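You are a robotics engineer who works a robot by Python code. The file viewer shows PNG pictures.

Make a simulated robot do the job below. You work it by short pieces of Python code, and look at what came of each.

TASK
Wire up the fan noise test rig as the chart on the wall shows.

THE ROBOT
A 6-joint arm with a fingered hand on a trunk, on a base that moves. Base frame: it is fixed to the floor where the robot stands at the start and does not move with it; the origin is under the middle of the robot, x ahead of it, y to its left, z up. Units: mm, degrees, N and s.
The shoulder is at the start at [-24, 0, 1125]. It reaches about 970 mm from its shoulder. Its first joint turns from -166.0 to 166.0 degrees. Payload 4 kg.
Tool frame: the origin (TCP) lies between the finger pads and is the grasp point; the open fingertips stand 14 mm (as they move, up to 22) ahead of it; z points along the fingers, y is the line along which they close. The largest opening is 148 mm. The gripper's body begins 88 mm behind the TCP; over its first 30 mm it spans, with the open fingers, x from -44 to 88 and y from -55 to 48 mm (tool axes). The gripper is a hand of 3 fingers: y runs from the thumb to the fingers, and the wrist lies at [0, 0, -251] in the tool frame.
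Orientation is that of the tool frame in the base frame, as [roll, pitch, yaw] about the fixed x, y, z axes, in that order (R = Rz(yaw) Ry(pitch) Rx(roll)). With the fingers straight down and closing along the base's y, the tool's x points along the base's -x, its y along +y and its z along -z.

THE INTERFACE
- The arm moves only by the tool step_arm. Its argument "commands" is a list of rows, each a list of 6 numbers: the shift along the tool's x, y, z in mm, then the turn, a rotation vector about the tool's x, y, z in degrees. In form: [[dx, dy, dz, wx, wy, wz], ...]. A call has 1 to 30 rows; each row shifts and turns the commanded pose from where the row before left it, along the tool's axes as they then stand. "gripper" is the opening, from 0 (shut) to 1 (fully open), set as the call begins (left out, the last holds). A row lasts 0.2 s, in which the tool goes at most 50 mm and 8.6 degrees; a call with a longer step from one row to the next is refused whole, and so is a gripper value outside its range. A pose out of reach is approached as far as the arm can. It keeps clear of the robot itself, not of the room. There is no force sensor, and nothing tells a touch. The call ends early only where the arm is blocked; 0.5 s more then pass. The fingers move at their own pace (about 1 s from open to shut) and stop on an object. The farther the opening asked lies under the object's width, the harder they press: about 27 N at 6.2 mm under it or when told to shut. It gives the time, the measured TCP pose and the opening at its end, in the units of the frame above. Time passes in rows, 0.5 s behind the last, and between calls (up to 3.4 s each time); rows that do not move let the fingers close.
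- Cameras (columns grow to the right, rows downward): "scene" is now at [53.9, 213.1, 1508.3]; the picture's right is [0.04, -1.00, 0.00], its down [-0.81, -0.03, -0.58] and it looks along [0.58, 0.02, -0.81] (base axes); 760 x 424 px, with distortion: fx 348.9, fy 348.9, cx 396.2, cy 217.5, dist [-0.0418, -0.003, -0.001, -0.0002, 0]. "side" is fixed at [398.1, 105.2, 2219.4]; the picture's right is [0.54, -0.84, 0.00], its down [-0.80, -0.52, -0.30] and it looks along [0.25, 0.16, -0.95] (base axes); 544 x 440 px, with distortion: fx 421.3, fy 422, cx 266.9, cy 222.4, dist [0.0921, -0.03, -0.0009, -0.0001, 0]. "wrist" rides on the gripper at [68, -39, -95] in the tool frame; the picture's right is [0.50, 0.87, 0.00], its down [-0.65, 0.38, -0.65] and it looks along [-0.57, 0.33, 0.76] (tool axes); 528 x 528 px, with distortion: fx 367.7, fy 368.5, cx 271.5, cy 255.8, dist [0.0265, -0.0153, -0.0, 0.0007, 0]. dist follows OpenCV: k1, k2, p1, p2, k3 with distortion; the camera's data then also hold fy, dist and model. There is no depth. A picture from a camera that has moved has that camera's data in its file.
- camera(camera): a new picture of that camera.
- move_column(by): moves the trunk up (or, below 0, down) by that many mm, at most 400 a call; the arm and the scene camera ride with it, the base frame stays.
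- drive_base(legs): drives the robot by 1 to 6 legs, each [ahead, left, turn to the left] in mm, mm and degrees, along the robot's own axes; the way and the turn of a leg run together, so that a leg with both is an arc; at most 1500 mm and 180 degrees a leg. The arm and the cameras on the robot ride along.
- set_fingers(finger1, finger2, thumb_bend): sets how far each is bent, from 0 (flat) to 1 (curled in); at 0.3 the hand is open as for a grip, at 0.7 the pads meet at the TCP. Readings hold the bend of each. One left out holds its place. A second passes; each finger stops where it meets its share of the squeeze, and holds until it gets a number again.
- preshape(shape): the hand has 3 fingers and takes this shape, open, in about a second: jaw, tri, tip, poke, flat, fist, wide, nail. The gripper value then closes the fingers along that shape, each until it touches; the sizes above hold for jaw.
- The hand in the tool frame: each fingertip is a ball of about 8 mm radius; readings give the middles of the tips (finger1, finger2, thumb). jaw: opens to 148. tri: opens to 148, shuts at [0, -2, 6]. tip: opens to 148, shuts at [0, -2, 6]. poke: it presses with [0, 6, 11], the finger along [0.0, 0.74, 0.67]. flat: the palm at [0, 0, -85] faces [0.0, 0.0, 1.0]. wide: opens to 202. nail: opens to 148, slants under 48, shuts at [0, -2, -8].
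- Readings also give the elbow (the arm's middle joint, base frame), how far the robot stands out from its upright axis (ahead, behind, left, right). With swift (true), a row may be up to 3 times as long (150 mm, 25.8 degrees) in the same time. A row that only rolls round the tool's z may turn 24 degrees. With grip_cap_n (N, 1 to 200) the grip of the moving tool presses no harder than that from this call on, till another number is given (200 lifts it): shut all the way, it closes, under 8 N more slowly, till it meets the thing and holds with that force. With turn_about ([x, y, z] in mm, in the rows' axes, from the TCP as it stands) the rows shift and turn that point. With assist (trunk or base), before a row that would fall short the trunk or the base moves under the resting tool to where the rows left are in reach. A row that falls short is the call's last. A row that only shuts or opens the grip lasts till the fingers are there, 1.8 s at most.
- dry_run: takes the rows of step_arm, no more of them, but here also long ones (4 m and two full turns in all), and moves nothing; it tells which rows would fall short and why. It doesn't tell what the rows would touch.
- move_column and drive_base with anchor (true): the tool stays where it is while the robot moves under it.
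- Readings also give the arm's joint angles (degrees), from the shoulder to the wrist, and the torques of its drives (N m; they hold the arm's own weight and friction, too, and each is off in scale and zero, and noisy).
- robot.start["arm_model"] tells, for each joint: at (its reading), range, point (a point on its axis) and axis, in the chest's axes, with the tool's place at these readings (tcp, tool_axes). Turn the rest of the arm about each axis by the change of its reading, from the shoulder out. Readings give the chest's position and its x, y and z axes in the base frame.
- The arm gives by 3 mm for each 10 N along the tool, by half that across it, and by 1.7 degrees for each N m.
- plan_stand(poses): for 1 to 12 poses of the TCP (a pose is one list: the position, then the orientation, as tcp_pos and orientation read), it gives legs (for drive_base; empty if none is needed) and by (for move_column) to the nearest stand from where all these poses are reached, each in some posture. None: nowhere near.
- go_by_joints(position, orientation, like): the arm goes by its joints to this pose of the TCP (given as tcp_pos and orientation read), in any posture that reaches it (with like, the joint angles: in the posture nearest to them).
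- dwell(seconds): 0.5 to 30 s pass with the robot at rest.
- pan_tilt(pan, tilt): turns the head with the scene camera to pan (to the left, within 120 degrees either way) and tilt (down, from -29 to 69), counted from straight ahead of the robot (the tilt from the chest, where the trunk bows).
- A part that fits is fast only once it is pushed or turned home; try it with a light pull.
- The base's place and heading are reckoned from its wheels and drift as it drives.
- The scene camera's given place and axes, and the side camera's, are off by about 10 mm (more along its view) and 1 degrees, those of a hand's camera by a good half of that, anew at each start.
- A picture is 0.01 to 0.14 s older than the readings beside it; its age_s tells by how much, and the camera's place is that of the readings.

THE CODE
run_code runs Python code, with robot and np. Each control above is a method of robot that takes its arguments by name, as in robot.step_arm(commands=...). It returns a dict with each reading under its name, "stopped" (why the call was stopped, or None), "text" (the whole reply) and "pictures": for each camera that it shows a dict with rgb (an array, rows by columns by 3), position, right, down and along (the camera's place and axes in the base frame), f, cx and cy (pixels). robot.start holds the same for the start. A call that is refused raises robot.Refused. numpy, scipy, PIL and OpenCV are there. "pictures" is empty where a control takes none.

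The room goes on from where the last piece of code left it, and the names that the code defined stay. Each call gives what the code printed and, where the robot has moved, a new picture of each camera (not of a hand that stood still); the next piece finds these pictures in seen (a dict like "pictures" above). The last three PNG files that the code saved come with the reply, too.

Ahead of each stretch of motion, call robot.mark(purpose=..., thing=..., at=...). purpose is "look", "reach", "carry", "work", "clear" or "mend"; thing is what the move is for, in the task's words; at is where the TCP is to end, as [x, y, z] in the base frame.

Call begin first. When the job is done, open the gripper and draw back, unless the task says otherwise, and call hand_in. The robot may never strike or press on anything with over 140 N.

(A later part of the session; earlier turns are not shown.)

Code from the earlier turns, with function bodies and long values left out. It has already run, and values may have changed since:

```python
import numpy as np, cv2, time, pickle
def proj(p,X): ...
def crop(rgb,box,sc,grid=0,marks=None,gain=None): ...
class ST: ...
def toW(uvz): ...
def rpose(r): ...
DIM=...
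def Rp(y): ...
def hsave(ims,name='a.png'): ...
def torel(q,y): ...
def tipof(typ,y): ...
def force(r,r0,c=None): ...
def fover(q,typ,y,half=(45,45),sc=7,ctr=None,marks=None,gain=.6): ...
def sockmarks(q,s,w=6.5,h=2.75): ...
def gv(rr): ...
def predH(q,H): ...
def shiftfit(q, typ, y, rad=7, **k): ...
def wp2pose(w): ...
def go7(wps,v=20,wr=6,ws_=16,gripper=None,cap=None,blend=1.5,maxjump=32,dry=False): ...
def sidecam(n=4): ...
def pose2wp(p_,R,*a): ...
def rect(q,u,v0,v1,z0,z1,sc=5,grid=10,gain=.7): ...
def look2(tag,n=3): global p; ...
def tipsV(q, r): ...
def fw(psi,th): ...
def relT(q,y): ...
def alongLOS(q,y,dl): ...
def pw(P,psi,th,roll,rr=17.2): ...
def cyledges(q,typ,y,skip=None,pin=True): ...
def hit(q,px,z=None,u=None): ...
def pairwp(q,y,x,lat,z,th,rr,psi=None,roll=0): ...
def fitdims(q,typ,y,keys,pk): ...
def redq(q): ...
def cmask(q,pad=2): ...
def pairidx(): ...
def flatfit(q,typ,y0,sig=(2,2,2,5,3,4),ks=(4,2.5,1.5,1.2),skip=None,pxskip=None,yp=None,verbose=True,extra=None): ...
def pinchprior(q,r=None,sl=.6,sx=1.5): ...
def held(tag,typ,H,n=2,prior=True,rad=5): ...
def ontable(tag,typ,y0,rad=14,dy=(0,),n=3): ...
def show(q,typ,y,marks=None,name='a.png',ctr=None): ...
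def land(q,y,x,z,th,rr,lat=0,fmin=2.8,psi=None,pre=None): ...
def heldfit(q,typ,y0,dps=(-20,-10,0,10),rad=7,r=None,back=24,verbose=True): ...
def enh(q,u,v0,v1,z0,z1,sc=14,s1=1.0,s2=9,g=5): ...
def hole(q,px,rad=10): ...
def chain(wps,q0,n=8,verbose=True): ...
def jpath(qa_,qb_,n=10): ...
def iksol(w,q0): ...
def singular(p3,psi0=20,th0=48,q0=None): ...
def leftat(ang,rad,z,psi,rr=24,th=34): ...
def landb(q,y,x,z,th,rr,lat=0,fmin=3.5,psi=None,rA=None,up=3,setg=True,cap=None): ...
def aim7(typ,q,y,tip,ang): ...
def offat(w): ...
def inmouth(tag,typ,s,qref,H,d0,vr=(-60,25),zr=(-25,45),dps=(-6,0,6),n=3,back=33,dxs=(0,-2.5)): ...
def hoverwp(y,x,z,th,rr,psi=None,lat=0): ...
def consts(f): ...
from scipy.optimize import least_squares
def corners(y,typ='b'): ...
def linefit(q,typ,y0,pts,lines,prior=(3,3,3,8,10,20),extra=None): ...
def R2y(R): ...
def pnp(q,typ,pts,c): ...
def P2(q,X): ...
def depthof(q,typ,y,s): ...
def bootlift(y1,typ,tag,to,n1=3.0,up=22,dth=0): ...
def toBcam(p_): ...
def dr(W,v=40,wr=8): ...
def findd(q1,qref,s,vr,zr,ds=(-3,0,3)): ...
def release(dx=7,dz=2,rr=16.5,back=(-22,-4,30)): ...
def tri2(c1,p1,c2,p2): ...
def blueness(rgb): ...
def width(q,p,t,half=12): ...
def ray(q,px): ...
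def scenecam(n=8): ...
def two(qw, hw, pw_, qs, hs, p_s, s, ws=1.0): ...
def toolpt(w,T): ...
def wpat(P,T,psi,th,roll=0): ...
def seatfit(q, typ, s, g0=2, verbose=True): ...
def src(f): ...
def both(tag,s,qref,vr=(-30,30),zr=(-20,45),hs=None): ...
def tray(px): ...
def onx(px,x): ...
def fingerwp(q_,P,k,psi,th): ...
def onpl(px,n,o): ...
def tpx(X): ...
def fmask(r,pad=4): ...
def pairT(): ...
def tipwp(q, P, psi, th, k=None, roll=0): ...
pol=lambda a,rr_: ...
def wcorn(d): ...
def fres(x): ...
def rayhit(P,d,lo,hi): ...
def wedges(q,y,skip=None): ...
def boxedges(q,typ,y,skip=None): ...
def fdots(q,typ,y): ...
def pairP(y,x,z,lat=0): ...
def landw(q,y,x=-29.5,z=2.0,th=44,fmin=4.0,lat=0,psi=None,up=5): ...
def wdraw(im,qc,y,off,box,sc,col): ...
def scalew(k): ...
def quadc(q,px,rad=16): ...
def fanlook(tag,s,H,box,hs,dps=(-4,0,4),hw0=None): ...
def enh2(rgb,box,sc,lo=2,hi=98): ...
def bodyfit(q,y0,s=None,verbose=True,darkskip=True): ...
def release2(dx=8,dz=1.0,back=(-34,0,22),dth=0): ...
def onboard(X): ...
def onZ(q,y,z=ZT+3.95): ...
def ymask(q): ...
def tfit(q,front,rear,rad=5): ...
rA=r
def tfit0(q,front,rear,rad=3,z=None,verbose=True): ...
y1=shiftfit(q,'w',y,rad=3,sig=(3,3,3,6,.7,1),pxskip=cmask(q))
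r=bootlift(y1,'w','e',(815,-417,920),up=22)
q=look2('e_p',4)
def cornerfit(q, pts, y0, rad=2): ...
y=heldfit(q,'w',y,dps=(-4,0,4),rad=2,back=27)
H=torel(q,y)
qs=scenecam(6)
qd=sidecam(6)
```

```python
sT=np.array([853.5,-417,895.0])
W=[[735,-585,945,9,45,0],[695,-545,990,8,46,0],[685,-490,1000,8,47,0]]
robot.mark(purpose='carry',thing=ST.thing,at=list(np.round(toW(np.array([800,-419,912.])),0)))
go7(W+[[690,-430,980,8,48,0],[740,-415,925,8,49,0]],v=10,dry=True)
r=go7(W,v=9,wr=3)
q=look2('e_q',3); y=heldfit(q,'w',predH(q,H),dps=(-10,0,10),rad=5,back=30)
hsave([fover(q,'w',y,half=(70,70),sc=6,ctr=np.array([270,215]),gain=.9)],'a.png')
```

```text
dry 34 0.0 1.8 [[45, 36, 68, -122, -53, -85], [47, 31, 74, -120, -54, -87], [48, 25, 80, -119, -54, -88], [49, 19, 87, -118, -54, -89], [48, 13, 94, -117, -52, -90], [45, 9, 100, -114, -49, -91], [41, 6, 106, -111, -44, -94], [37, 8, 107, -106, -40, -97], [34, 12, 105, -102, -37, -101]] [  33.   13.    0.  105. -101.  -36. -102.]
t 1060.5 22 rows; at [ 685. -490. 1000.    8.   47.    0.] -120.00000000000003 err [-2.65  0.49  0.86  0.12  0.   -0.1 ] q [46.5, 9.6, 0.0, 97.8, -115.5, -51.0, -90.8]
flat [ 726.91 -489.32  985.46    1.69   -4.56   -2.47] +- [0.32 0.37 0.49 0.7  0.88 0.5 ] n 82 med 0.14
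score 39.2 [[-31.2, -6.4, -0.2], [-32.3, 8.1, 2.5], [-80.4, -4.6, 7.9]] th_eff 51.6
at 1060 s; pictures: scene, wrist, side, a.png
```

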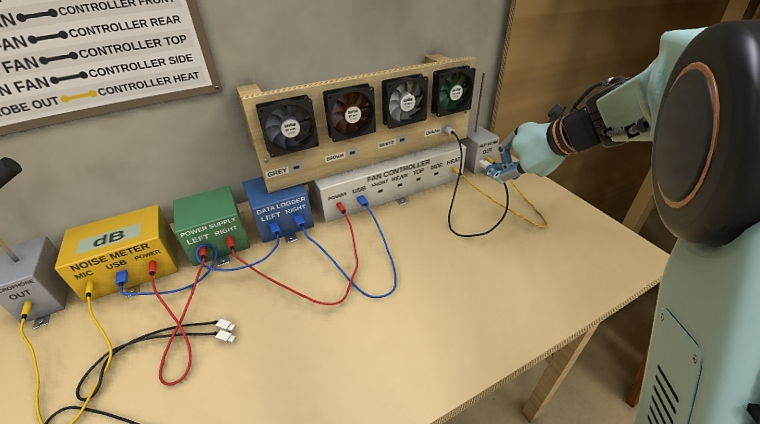

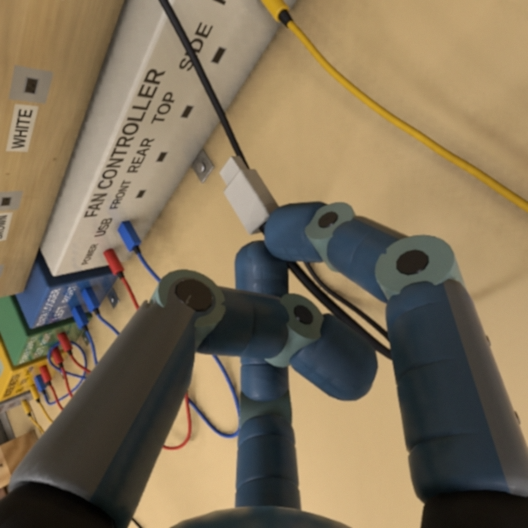

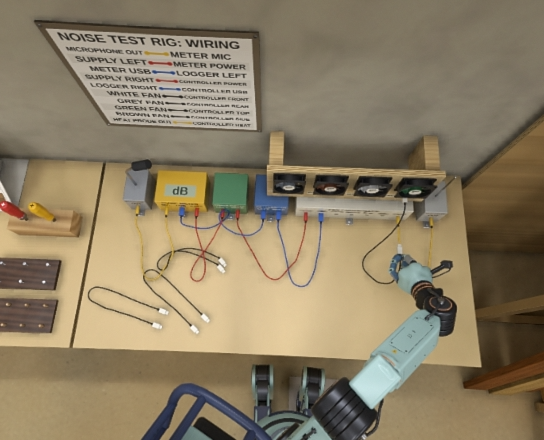

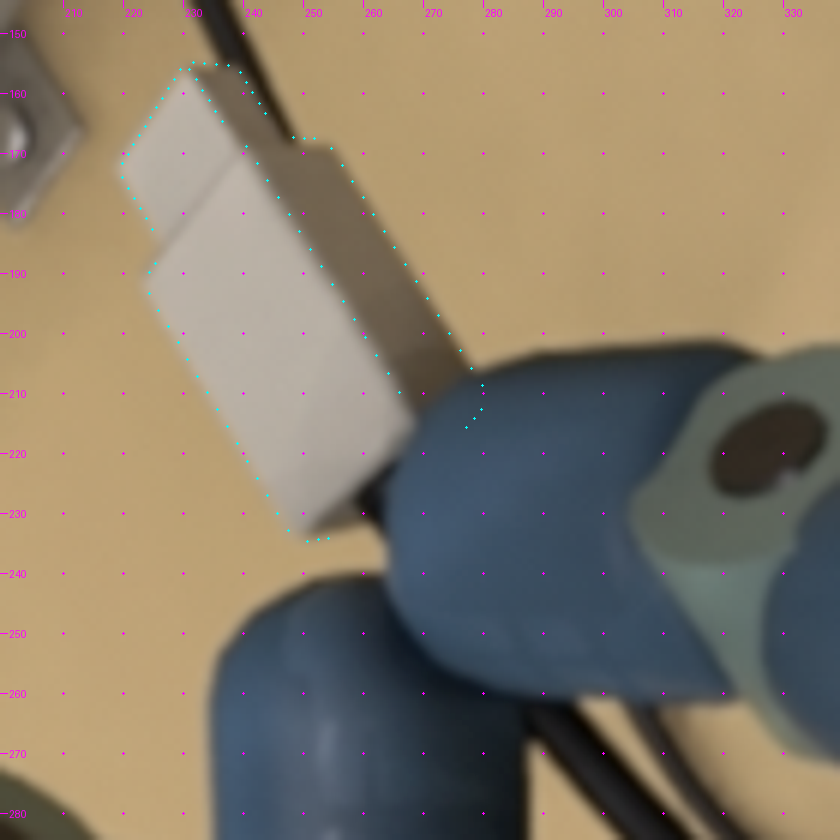

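```python
H=torel(q,y)
r=go7([[700,-440,998,7,49,0],[725,-392,975,7,50,0]],v=9,wr=3)
q=look2('e_r',3); y=heldfit(q,'w',predH(q,H),dps=(-5,0,5),rad=4,back=30)
qs=scenecam(4); qd=sidecam(4)
hsave([crop(qs['rgb'],(380,110,540,260),5,grid=10,gain=1.0),crop(qd['rgb'],(310,180,450,310),6,grid=10,gain=1.0)],'a.png')
```

```text
t 1063.6 14 rows; at [ 725. -392.  975.    7.   50.    0.] -120.00000000000003 err [-2.47 -1.18  1.15 -0.08 -0.1   0.1 ] q [32.9, 5.2, 0.0, 108.1, -105.5, -36.5, -94.3]
flat [ 766.41 -392.49  961.23    0.08   -1.49    0.1 ] +- [0.32 0.34 0.44 0.67 0.83 0.52] n 82 med 0.16
score 41.6 [[-31.5, -7.0, 0.5], [-32.6, 6.6, 3.9], [-80.7, -5.3, 8.7]] th_eff 51.5
at 1064 s; pictures: scene, wrist, side, a.png
```

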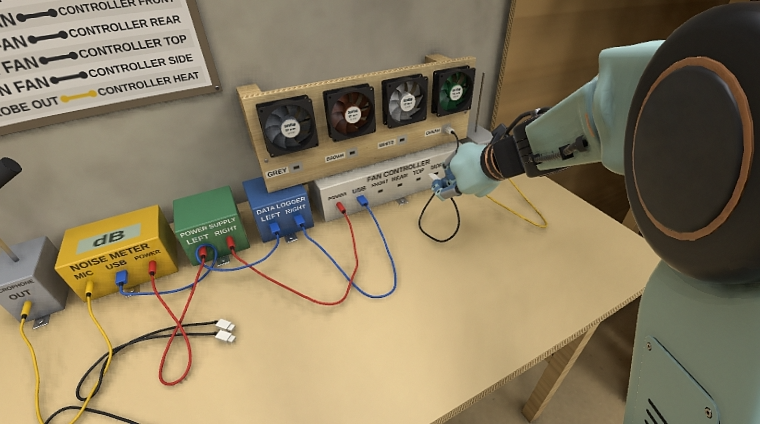

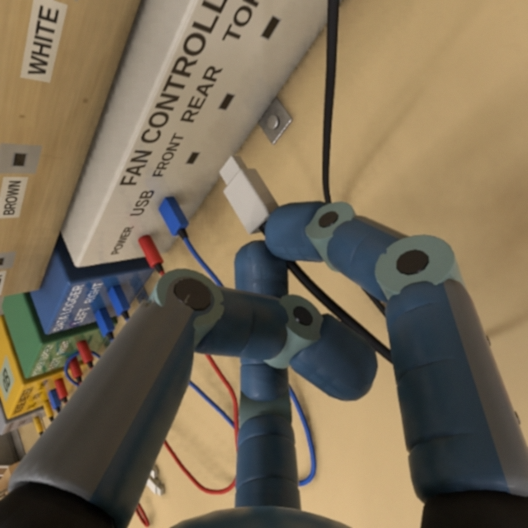

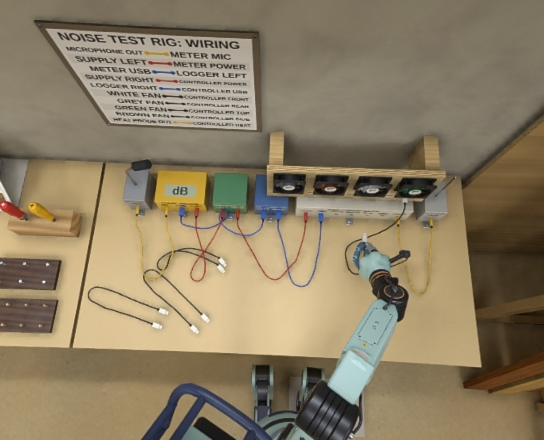

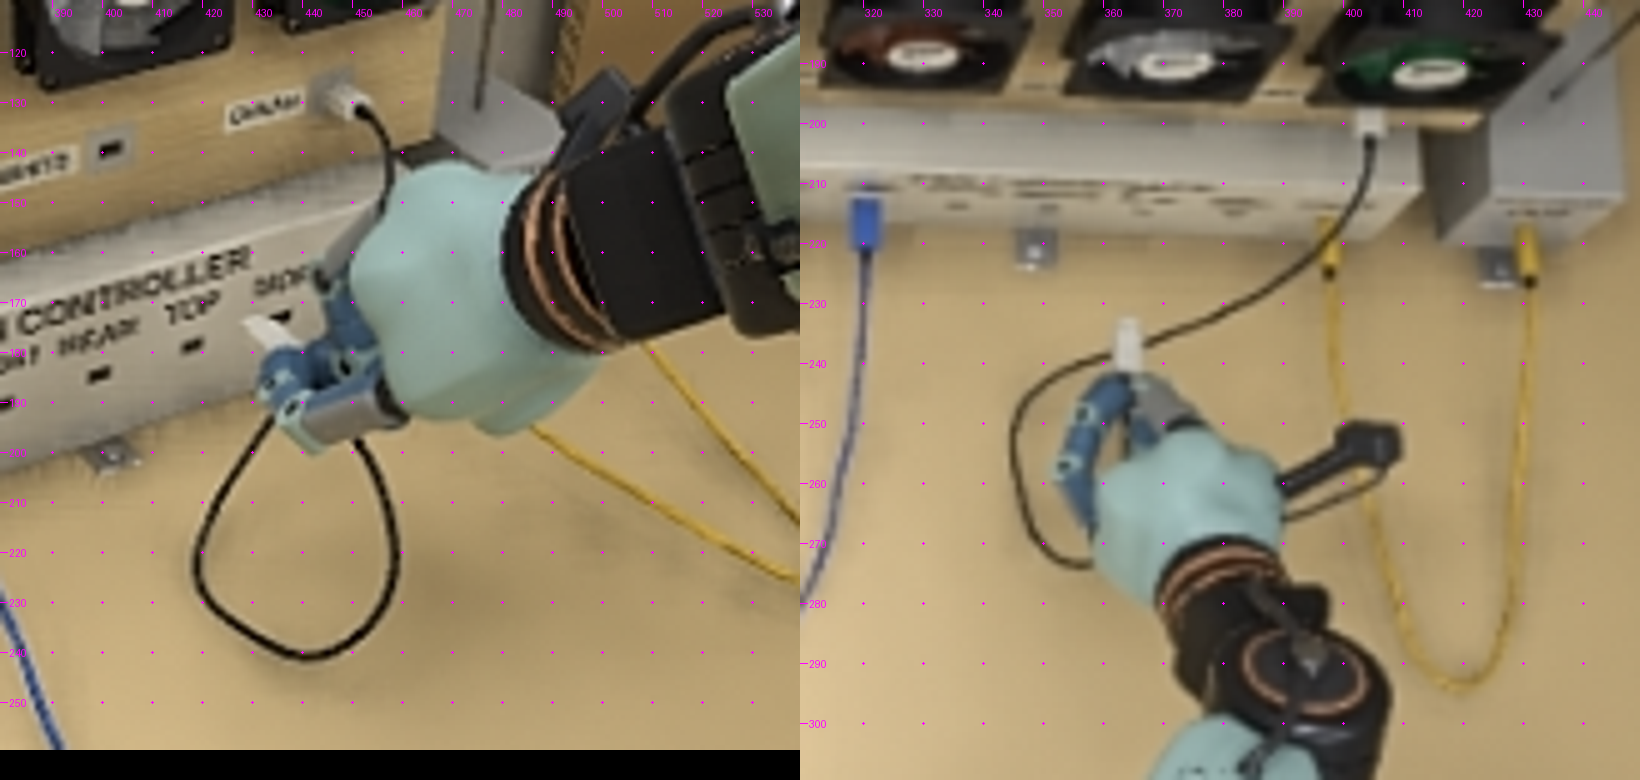

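```python
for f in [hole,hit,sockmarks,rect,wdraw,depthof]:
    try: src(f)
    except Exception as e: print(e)
H=torel(q,y)
for px in [(271,28),(226.5,101),(192,158)]: print(hit(q,px,u=853.5))
w30=aim7('w',q,y,sT+[-26,0,8],[0,0,0]); print(w30)
```

```text
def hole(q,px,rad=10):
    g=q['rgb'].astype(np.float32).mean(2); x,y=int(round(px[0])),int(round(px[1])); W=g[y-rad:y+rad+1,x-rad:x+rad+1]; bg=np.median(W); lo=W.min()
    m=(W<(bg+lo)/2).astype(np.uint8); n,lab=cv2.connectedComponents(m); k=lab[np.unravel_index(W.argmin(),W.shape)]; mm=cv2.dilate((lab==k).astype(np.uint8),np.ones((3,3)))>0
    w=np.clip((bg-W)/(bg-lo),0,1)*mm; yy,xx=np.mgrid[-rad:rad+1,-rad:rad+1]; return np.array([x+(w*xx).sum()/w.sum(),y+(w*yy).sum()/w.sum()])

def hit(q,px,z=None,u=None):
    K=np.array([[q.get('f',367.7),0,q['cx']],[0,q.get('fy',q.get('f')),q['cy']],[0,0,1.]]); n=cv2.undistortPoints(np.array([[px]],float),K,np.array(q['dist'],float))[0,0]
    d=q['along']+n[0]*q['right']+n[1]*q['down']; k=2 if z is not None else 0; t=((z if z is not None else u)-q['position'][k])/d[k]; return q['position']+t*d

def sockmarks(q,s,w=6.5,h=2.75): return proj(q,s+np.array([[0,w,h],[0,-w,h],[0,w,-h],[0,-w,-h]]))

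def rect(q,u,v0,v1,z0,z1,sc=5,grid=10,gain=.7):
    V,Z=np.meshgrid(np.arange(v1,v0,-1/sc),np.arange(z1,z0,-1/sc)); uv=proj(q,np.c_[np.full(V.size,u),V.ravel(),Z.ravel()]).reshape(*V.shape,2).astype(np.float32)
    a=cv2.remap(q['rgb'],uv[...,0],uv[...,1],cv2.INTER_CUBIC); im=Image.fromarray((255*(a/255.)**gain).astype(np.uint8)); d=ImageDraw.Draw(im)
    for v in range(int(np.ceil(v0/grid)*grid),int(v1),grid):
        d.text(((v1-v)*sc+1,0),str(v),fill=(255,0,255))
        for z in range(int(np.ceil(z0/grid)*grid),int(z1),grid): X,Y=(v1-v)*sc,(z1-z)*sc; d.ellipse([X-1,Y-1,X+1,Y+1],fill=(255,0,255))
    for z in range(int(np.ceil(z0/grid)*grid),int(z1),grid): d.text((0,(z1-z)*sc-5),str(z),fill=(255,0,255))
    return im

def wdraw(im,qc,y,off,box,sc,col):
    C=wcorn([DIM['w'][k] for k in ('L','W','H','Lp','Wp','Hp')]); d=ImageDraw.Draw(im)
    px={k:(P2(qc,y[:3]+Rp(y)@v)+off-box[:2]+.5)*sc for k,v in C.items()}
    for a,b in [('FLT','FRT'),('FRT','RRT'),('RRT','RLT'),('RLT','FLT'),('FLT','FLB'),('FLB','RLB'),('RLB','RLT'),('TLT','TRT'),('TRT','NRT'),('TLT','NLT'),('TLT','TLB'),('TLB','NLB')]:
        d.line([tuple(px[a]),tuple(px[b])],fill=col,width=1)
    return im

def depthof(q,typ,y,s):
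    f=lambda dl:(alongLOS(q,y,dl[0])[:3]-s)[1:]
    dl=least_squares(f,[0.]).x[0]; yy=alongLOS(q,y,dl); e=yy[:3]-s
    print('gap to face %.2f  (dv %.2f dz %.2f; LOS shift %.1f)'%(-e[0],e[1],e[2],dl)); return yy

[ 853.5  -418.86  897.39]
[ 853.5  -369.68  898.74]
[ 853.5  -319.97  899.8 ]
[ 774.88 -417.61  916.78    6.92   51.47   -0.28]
at 1064 s; pictures: none, as the robot has not moved
```

```python
r=go7([[762,-408,958,7,51,0],w30+[0,0,8,0,0,0],w30],v=7,wr=3)
q=look2('e_s',4); y=heldfit(q,'w',predH(q,H),dps=(-5,0,5),rad=4,back=30)
qs=scenecam(6); qd=sidecam(4)
hsave([crop(qs['rgb'],(380,110,540,260),5,grid=10,gain=1.0),crop(qd['rgb'],(310,180,450,310),6,grid=10,gain=1.0)],'b.png')
hsave([fover(q,'w',y,half=(70,80),sc=6,ctr=np.array([240,170]),marks=sockmarks(q,sT,5.85,3),gain=.9)],'a.png')
```

```text
t 1066.9 14 rows; at [ 774.88 -417.61  916.78    6.92   51.47   -0.28] -120.00000000000003 err [-4.37 -0.73 -0.07  0.1  -0.17 -0.02] q [31.5, 16.9, 0.0, 101.4, -96.0, -34.3, -104.7]
flat [ 816.06 -417.71  904.12    0.72   -2.01    0.38] +- [0.38 0.4  0.5  0.74 0.91 0.55] n 76 med 0.17
score 38.7 [[-29.5, -6.1, -1.6], [-31.7, 7.3, 2.7], [-80.0, -4.1, 6.0]] th_eff 53.5
at 1067 s; pictures: scene, wrist, side, b.png, a.png
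```

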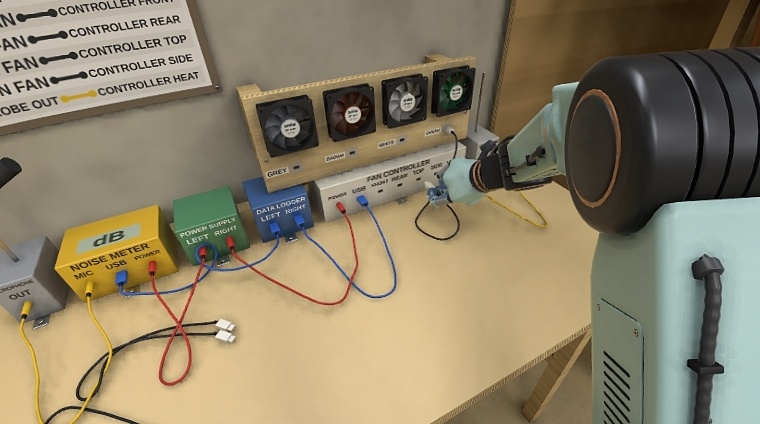

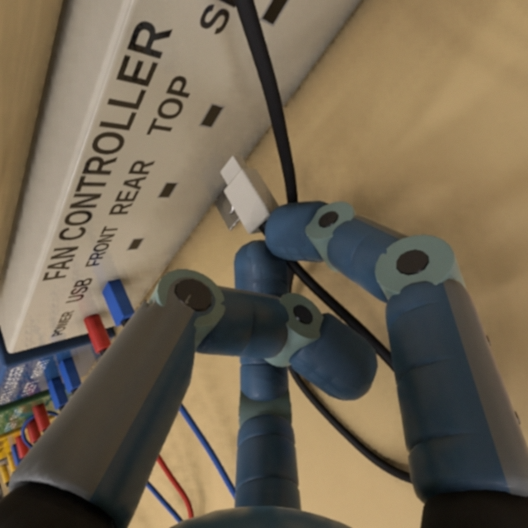

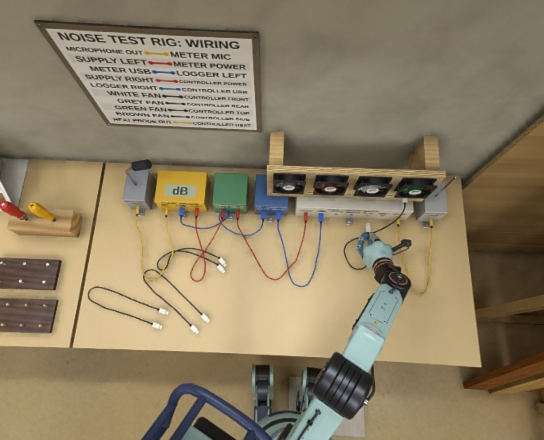

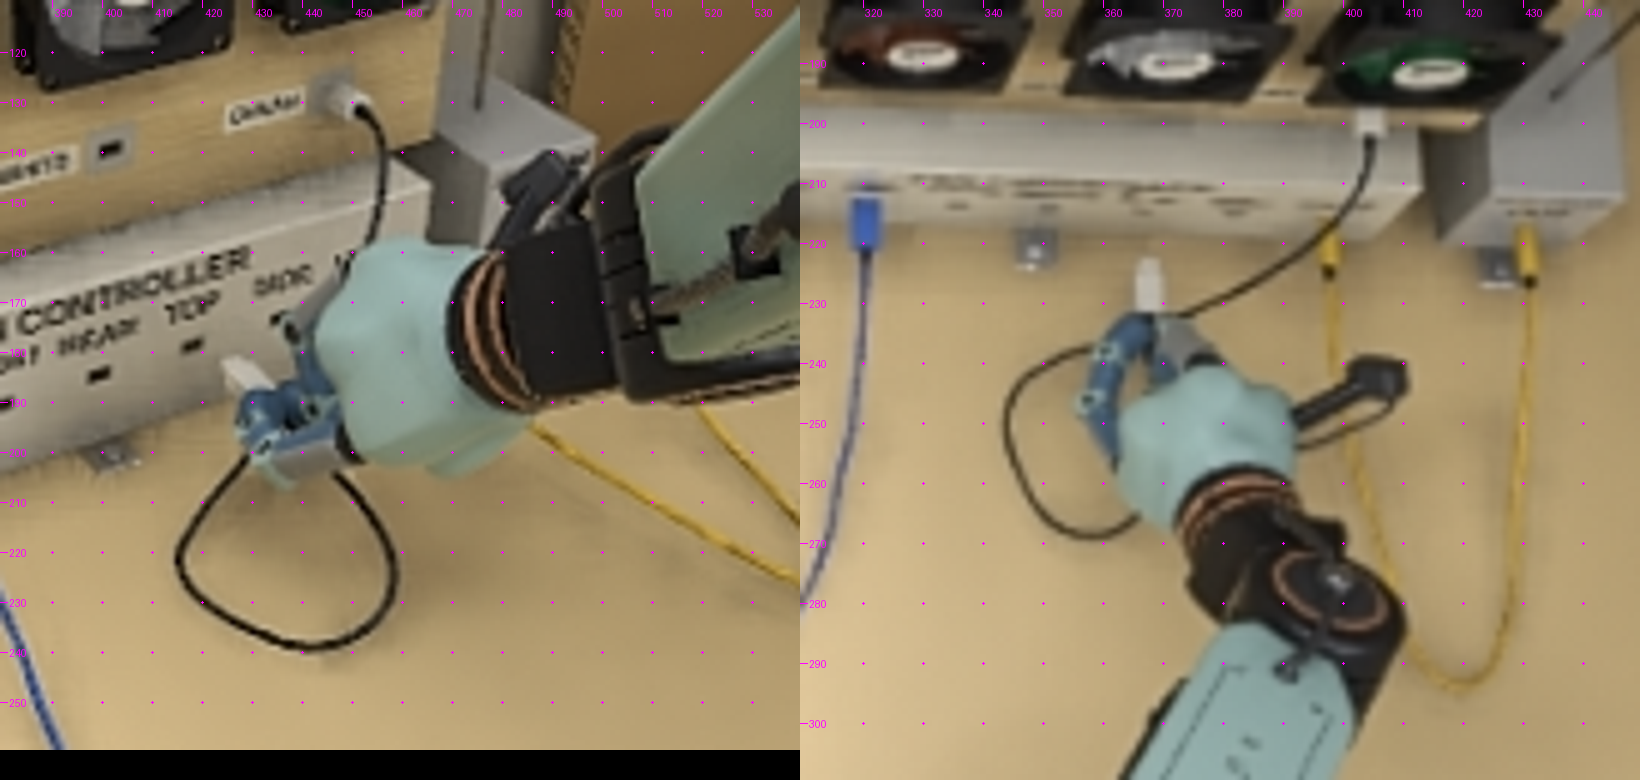

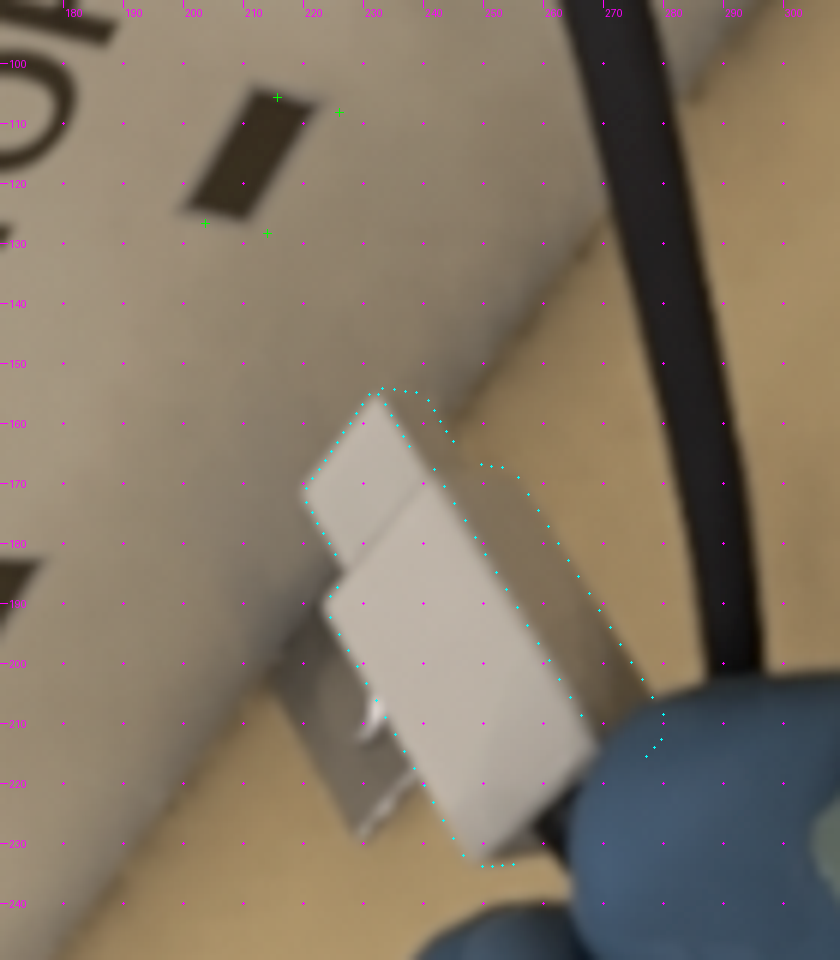

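```python
hT=quadc(q,(211,115))[0]; hR=quadc(q,(168,190),12)[0]; hF=hole(q,(135,244)); print(hT,hR,hF)
for u in (850,853,856): 
    P=[hit(q,h,u=u) for h in (hT,hR,hF)]; print(u,np.round(P,1).tolist(),np.diff([p_[1] for p_ in P]))
qsb=toBcam(qs); hs=hole(qs,(418,178.3),4); print(hs)
s=hit(q,hT,u=853.); box=(405,165,445,200)
b=wdraw(crop(qs['rgb'],box,24,grid=5,gain=1.0),qsb,y,hs-P2(qsb,s),box,24,(255,0,0)); hsave([b],'a.png'); print(tipof('w',y)-s,hs-P2(qsb,s))
```

```text
[211.44 115.32] [167.4 189.5] [135.17 243.54]
850 [[850.0, -420.2, 900.7], [850.0, -372.5, 901.4], [850.0, -325.2, 901.9]] [47.71 47.32]
853 [[853.0, -418.1, 897.9], [853.0, -369.1, 898.5], [853.0, -320.5, 899.1]] [49.  48.6]
856 [[856.0, -416.0, 895.0], [856.0, -365.7, 895.6], [856.0, -315.9, 896.2]] [50.28 49.87]
[418.01 178.66]
[-28.58   0.53   5.97] [-1.95  5.23]
at 1067 s; pictures: a.png
```

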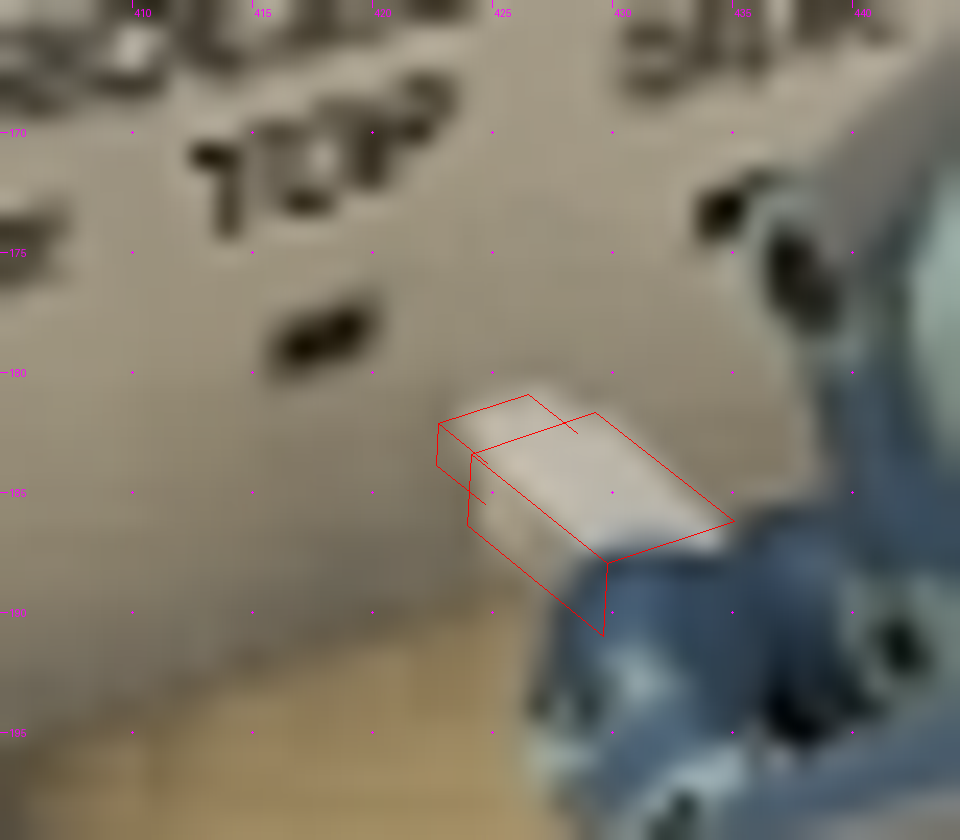

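```python
def ctlook(tag,H,s,hs,box,dps=(-4,0,4),back=30,u=None,rad=16):
    q1=look2(tag,5); y1=heldfit(q1,'w',predH(q1,H),dps=dps,rad=4,back=back); qs=scenecam(10); qsb=toBcam(qs)
    s1=s
    try:
        h,n=quadc(q1,P2(q1,s),rad); s1=hit(q1,h,u=s[0] if u is None else u); print('hole px',np.round(h,1),n,'s',np.round(s1,1))
    except Exception as e: print(e)
    c=np.round(P2(q1,tipof('w',y1))).astype(int)
    a=fover(q1,'w',y1,half=(50,50),sc=8,ctr=c+[10,10],marks=sockmarks(q1,s1,5.85,3),gain=.8)
    b=wdraw(crop(qs['rgb'],tuple(box),32,grid=5,gain=1.0),qsb,y1,hs-P2(qsb,s1),box,32,(255,0,0)); hsave([a,b],'a.png')
    print('tip-socket',np.round(tipof('w',y1)-s1,2)); return q1,y1,qs,s1
H=torel(q,y); s=hit(q,hT,u=853.7); hsT=hs.copy(); boxT=(410,168,437,193)
w7=aim7('w',q,y,s+[-8,0,0.3],[0,0,0]); print(w7,s)
robot.mark(purpose='carry',thing=ST.thing,at=list(np.round(toW(w7[:3]+[16,0,0]),0)))
r=go7([w7],v=4,wr=3); rB=r
q,y,qs,s=ctlook('e_t',H,s,hsT,boxT)
```

```text
[ 791.36 -417.62  908.47    6.19   53.43   -0.87] [ 853.7  -417.64  897.19]
t 1068.5 6 rows; at [ 791.36 -417.62  908.47    6.19   53.43   -0.87] -120.00000000000003 err [-3.63 -0.07  0.28  0.23  0.17  0.07] q [30.3, 19.1, 0.0, 100.5, -89.1, -33.0, -110.5]
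flat [ 832.64 -419.71  897.62   -1.38    1.64    0.52] +- [0.41 0.39 0.48 0.76 0.94 0.53] n 75 med 0.09
score 39.2 [[-29.0, -6.0, -1.1], [-31.4, 7.3, 3.2], [-79.3, -5.3, 7.7]] th_eff 51.8
hole px [217.  144.2] 237 s [ 853.7 -418.6  897.4]
tip-socket [-12.7   -1.28   0.45]
at 1068 s; pictures: scene, wrist, side, a.png
```

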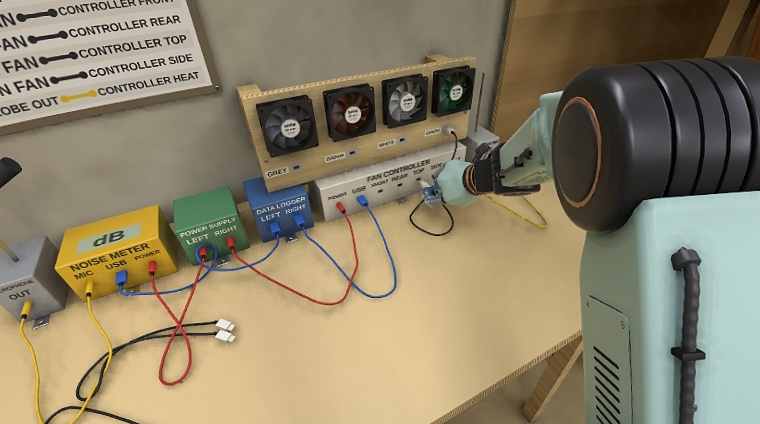

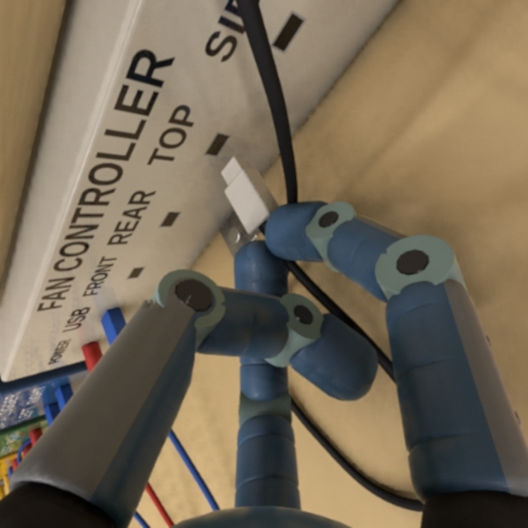

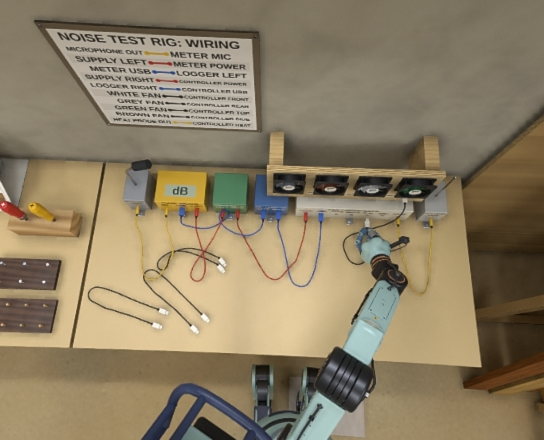

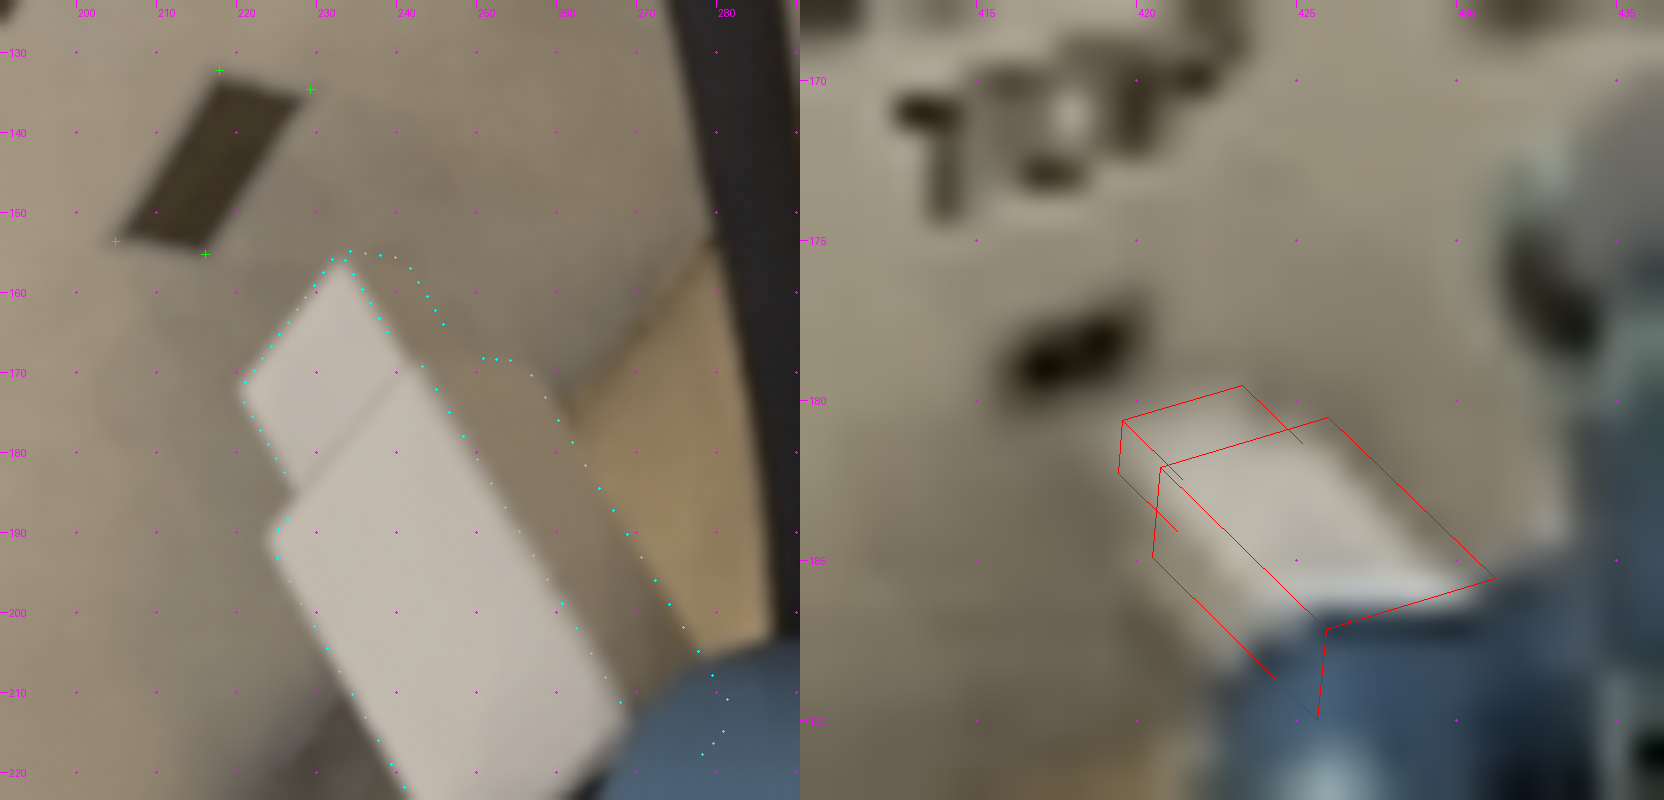

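```python
def nudge(y,d,dang=(0,0,0)):
    # waypoint that shifts the held plug's tip by d and turns the hand by dang about that tip
    w=ST.w.copy(); T=wp2pose(w)[1].T@(toW(tipof('w',y)+ (ST.w[:3]-pose2wp(*rpose(ST.r))[:3]))-wp2pose(w)[0]); P=toolpt(w,T)+np.array(d,float); a=w[3:6]+np.array(dang,float)
    return wpat(P,T,*a)
H=torel(q,y); w2=nudge(y,(9.3,0.5,0.2),(0.7,-0.5,0)); print(w2-ST.w)
r=go7([w2],v=3); rB=r
q,y,qs,s=ctlook('e_u',H,s,hsT,boxT)
```

```text
[ 9.37 -0.13  0.66  0.7  -0.5   0.  ]
t 1069.9 5 rows; at [ 800.74 -417.76  909.13    6.89   52.93   -0.87] -120.00000000000003 err [-1.74 -0.16  0.79 -0.07  0.07  0.37] q [29.8, 20.2, 0.0, 98.0, -92.3, -33.1, -107.0]
flat [ 843.62 -417.47  896.44    1.45   -1.86    2.31] +- [0.4  0.4  0.49 0.66 0.8  0.55] n 80 med 0.17
score 41.6 [[-30.7, -6.6, -0.7], [-32.8, 7.0, 3.2], [-81.4, -3.6, 5.5]] th_eff 54.8
hole px [229.4 157.3] 188 s [ 853.7 -420.   897.9]
tip-socket [-1.72  2.73 -1.71]
at 1070 s; pictures: scene, wrist, side, a.png
```

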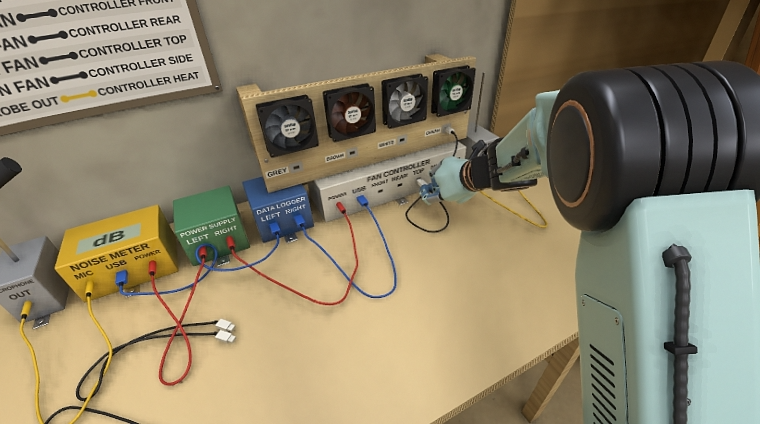

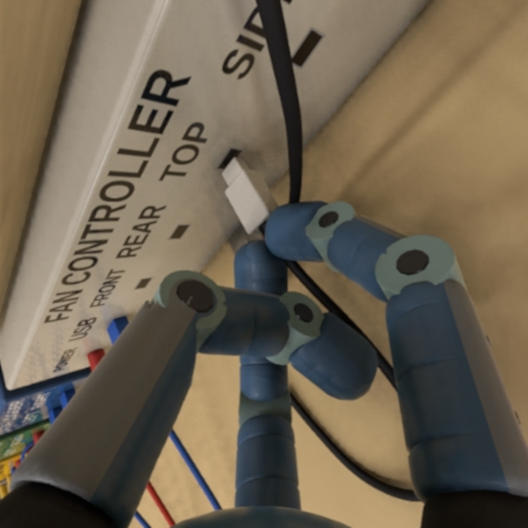

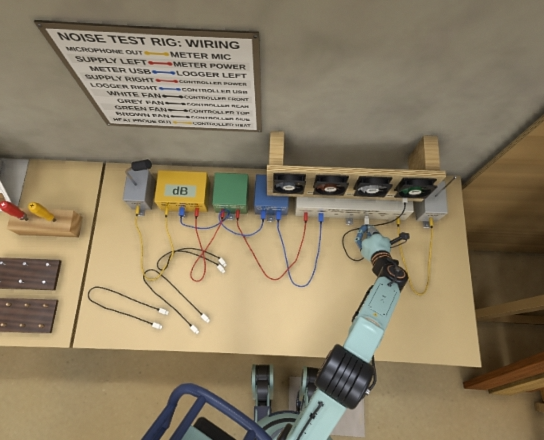

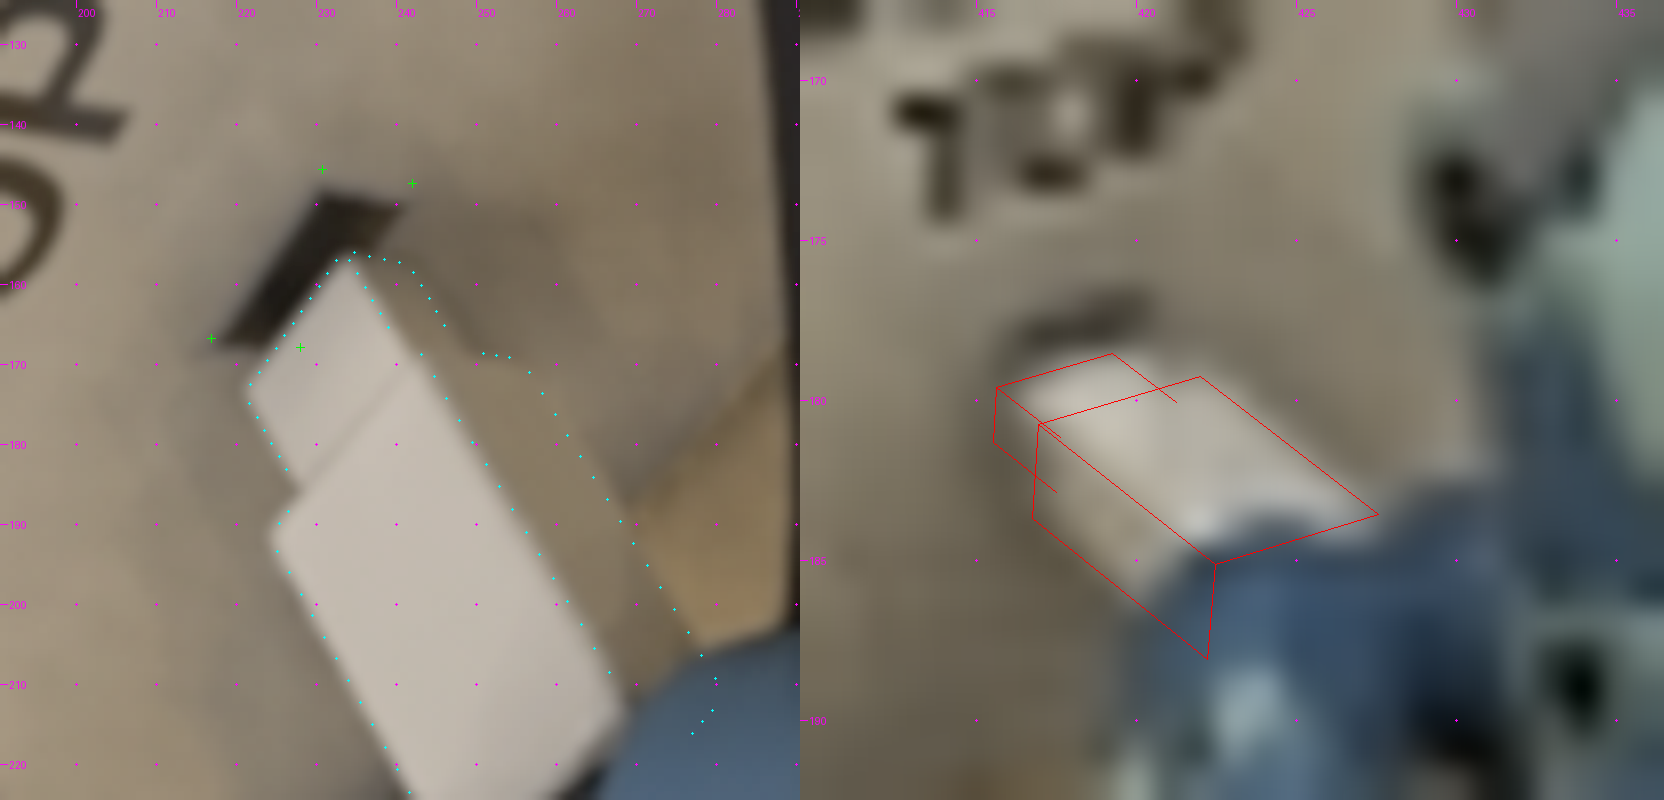

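```python
H=torel(q,y); s=hit(q,(229.2,159.5),u=853.7); print(s,tipof('w',y)-s)
robot.mark(purpose='work',thing=ST.thing,at=list(np.round(toW(ST.w[:3]+[13,-1,1]),0)))
r=go7([ST.w+[0.3,-1.1,1.0,0,0,0],ST.w+[4.0,-1.1,1.0,0,0,0]],v=1.3,blend=.5,cap=18); print(force(r,rB)[0],r['fingertips'][:2])
q,y,qs,s_=ctlook('e_v',H,s,hsT,boxT)
```

```text
[ 853.7  -418.81  897.23] [-1.72  1.55 -1.05]
t 1071.2 6 rows; at [ 804.74 -418.86  910.13    6.89   52.93   -0.87] -120.00000000000003 err [-3.7   0.07  1.09 -0.07  0.07  0.47] q [29.8, 20.5, 0.0, 97.2, -93.0, -33.1, -106.2]
[ 1.2  -0.33  0.65] [[7.9, 3.6, 1.4], [-5.6, -0.2, 0.2]]
flat [ 846.87 -417.53  898.52    2.44   -4.66    5.01] +- [0.42 0.41 0.51 0.65 0.76 0.57] n 78 med 0.20
score 37.4 [[-32.7, -6.4, -0.9], [-32.7, 7.5, 1.5], [-80.8, -2.3, 1.3]] th_eff 57.6
hole px [236.  173.6] 425 s [ 853.7 -414.3  894.7]
tip-socket [ 1.51 -2.89  3.15]
at 1071 s; pictures: scene, wrist, side, a.png
```

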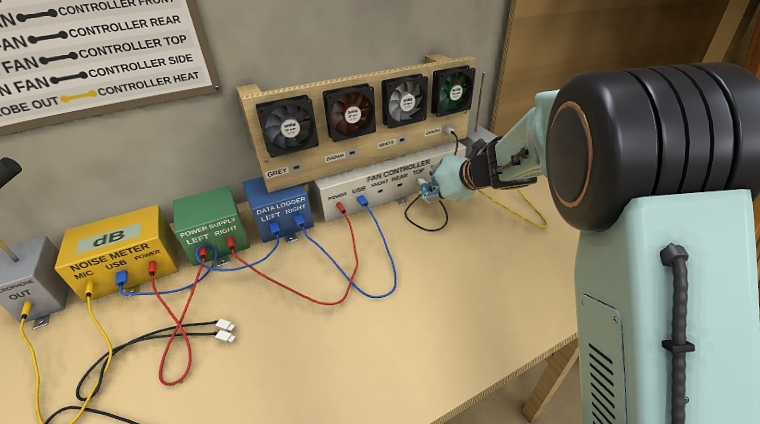

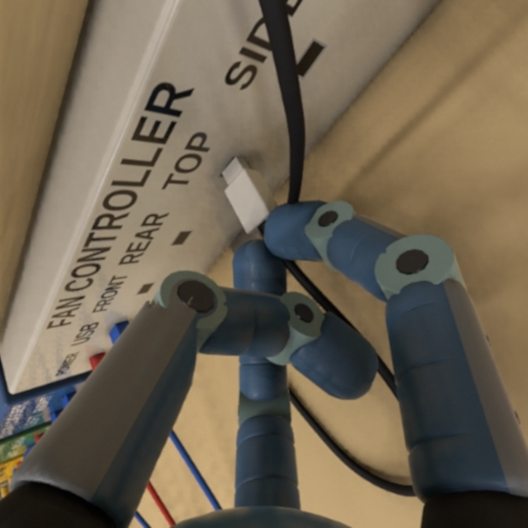

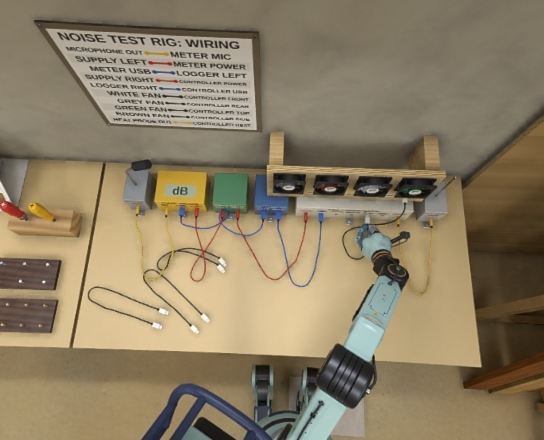

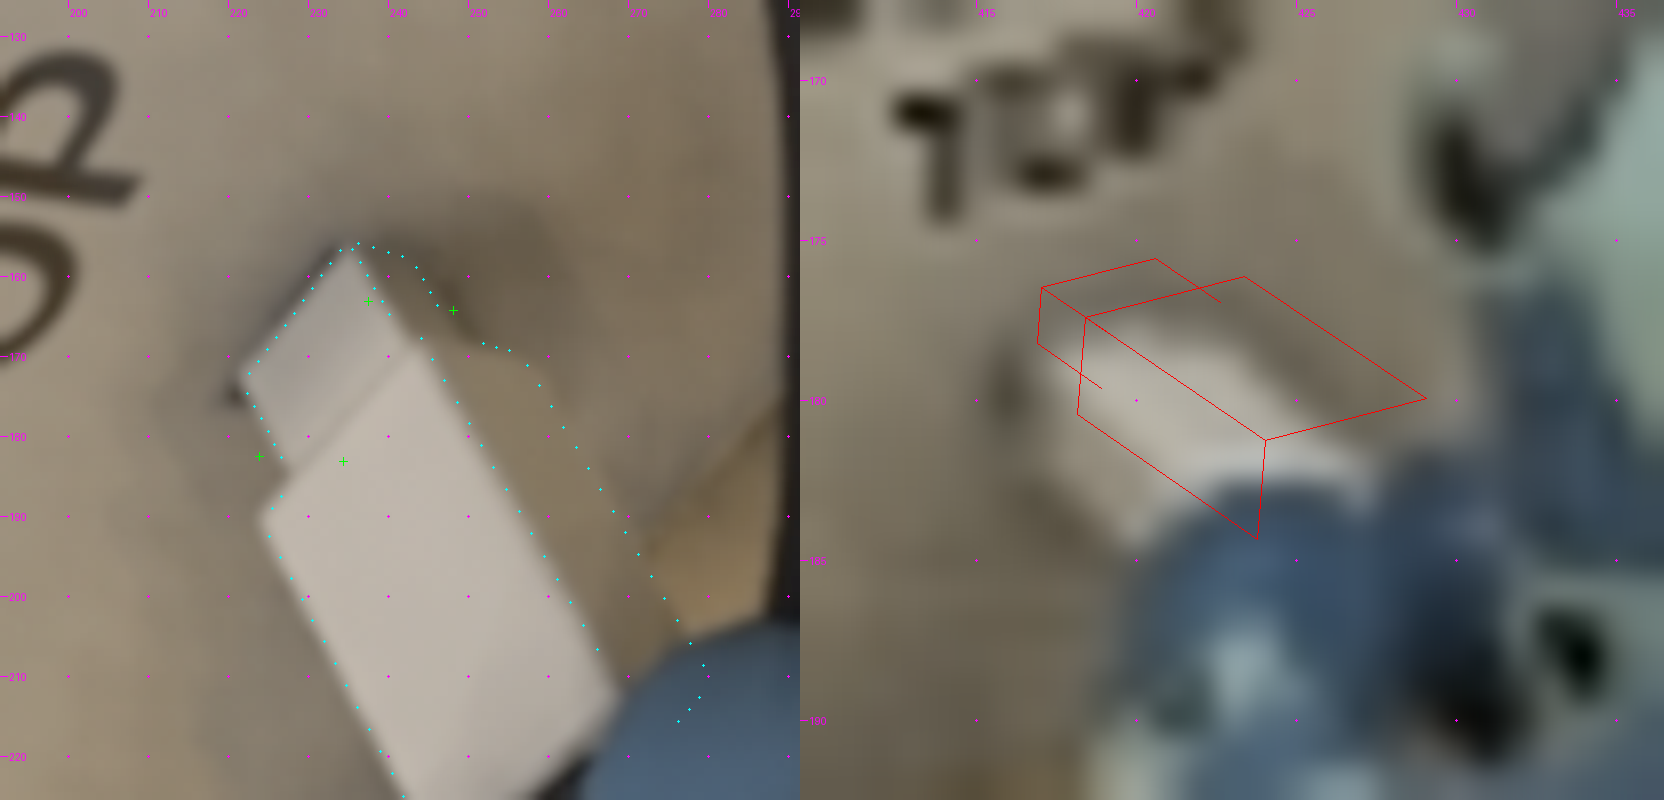

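```python
def pushlook(d,dang=(0,0,0),tag='pl',v=1.2,cap=None,box=None,half=(50,50),ctr=None,fit=True):
    global q,y,qs,H
    w=nudge(y,d,dang) if any(dang) else ST.w+np.r_[d,0,0,0]
    r=go7([w],v=v,wr=1.5,blend=.5,cap=cap); print('F',np.round(force(r,rB)[0],1),r['fingertips'][:2])
    q=look2(tag,5); 
    if fit: y=bodyfit(q,predH(q,H),verbose=False); H=torel(q,y); print(np.round(y,1),np.round((tipsV(q,ST.r)[:2]-y[:3])@Rp(y),1).tolist(),'body-socket',np.round(y[:3]-s,1))
    qs=scenecam(8); c=np.round(P2(q,y[:3])).astype(int) if ctr is None else np.array(ctr)
    a=fover(q,'w',y,half=half,sc=8,ctr=c+[8,8],gain=.8); b=crop(qs['rgb'],tuple(box if box is not None else ST.box),32,grid=5,gain=1.0); hsave([a,b],'a.png'); return r
ST.box=boxT
r=pushlook((3,0.2,-0.4))
```

```text
t 1072.4 4 rows; at [ 807.74 -418.66  909.73    6.89   52.93   -0.87] -120.00000000000003 err [-5.71 -0.25  0.9  -0.07 -0.03  0.47] q [29.6, 20.8, 0.0, 96.8, -93.4, -32.9, -105.6]
F [ 4.3 -0.7  1.1] [[7.9, 3.6, 1.4], [-5.6, -0.2, 0.2]]
[ 847.3 -418.3  899.3    3.1   -4.     3.2] [[-31.8, -5.4, -2.1], [-31.6, 8.4, 0.9]] body-socket [-6.4  0.5  2.1]
at 1072 s; pictures: scene, wrist, side, a.png
```

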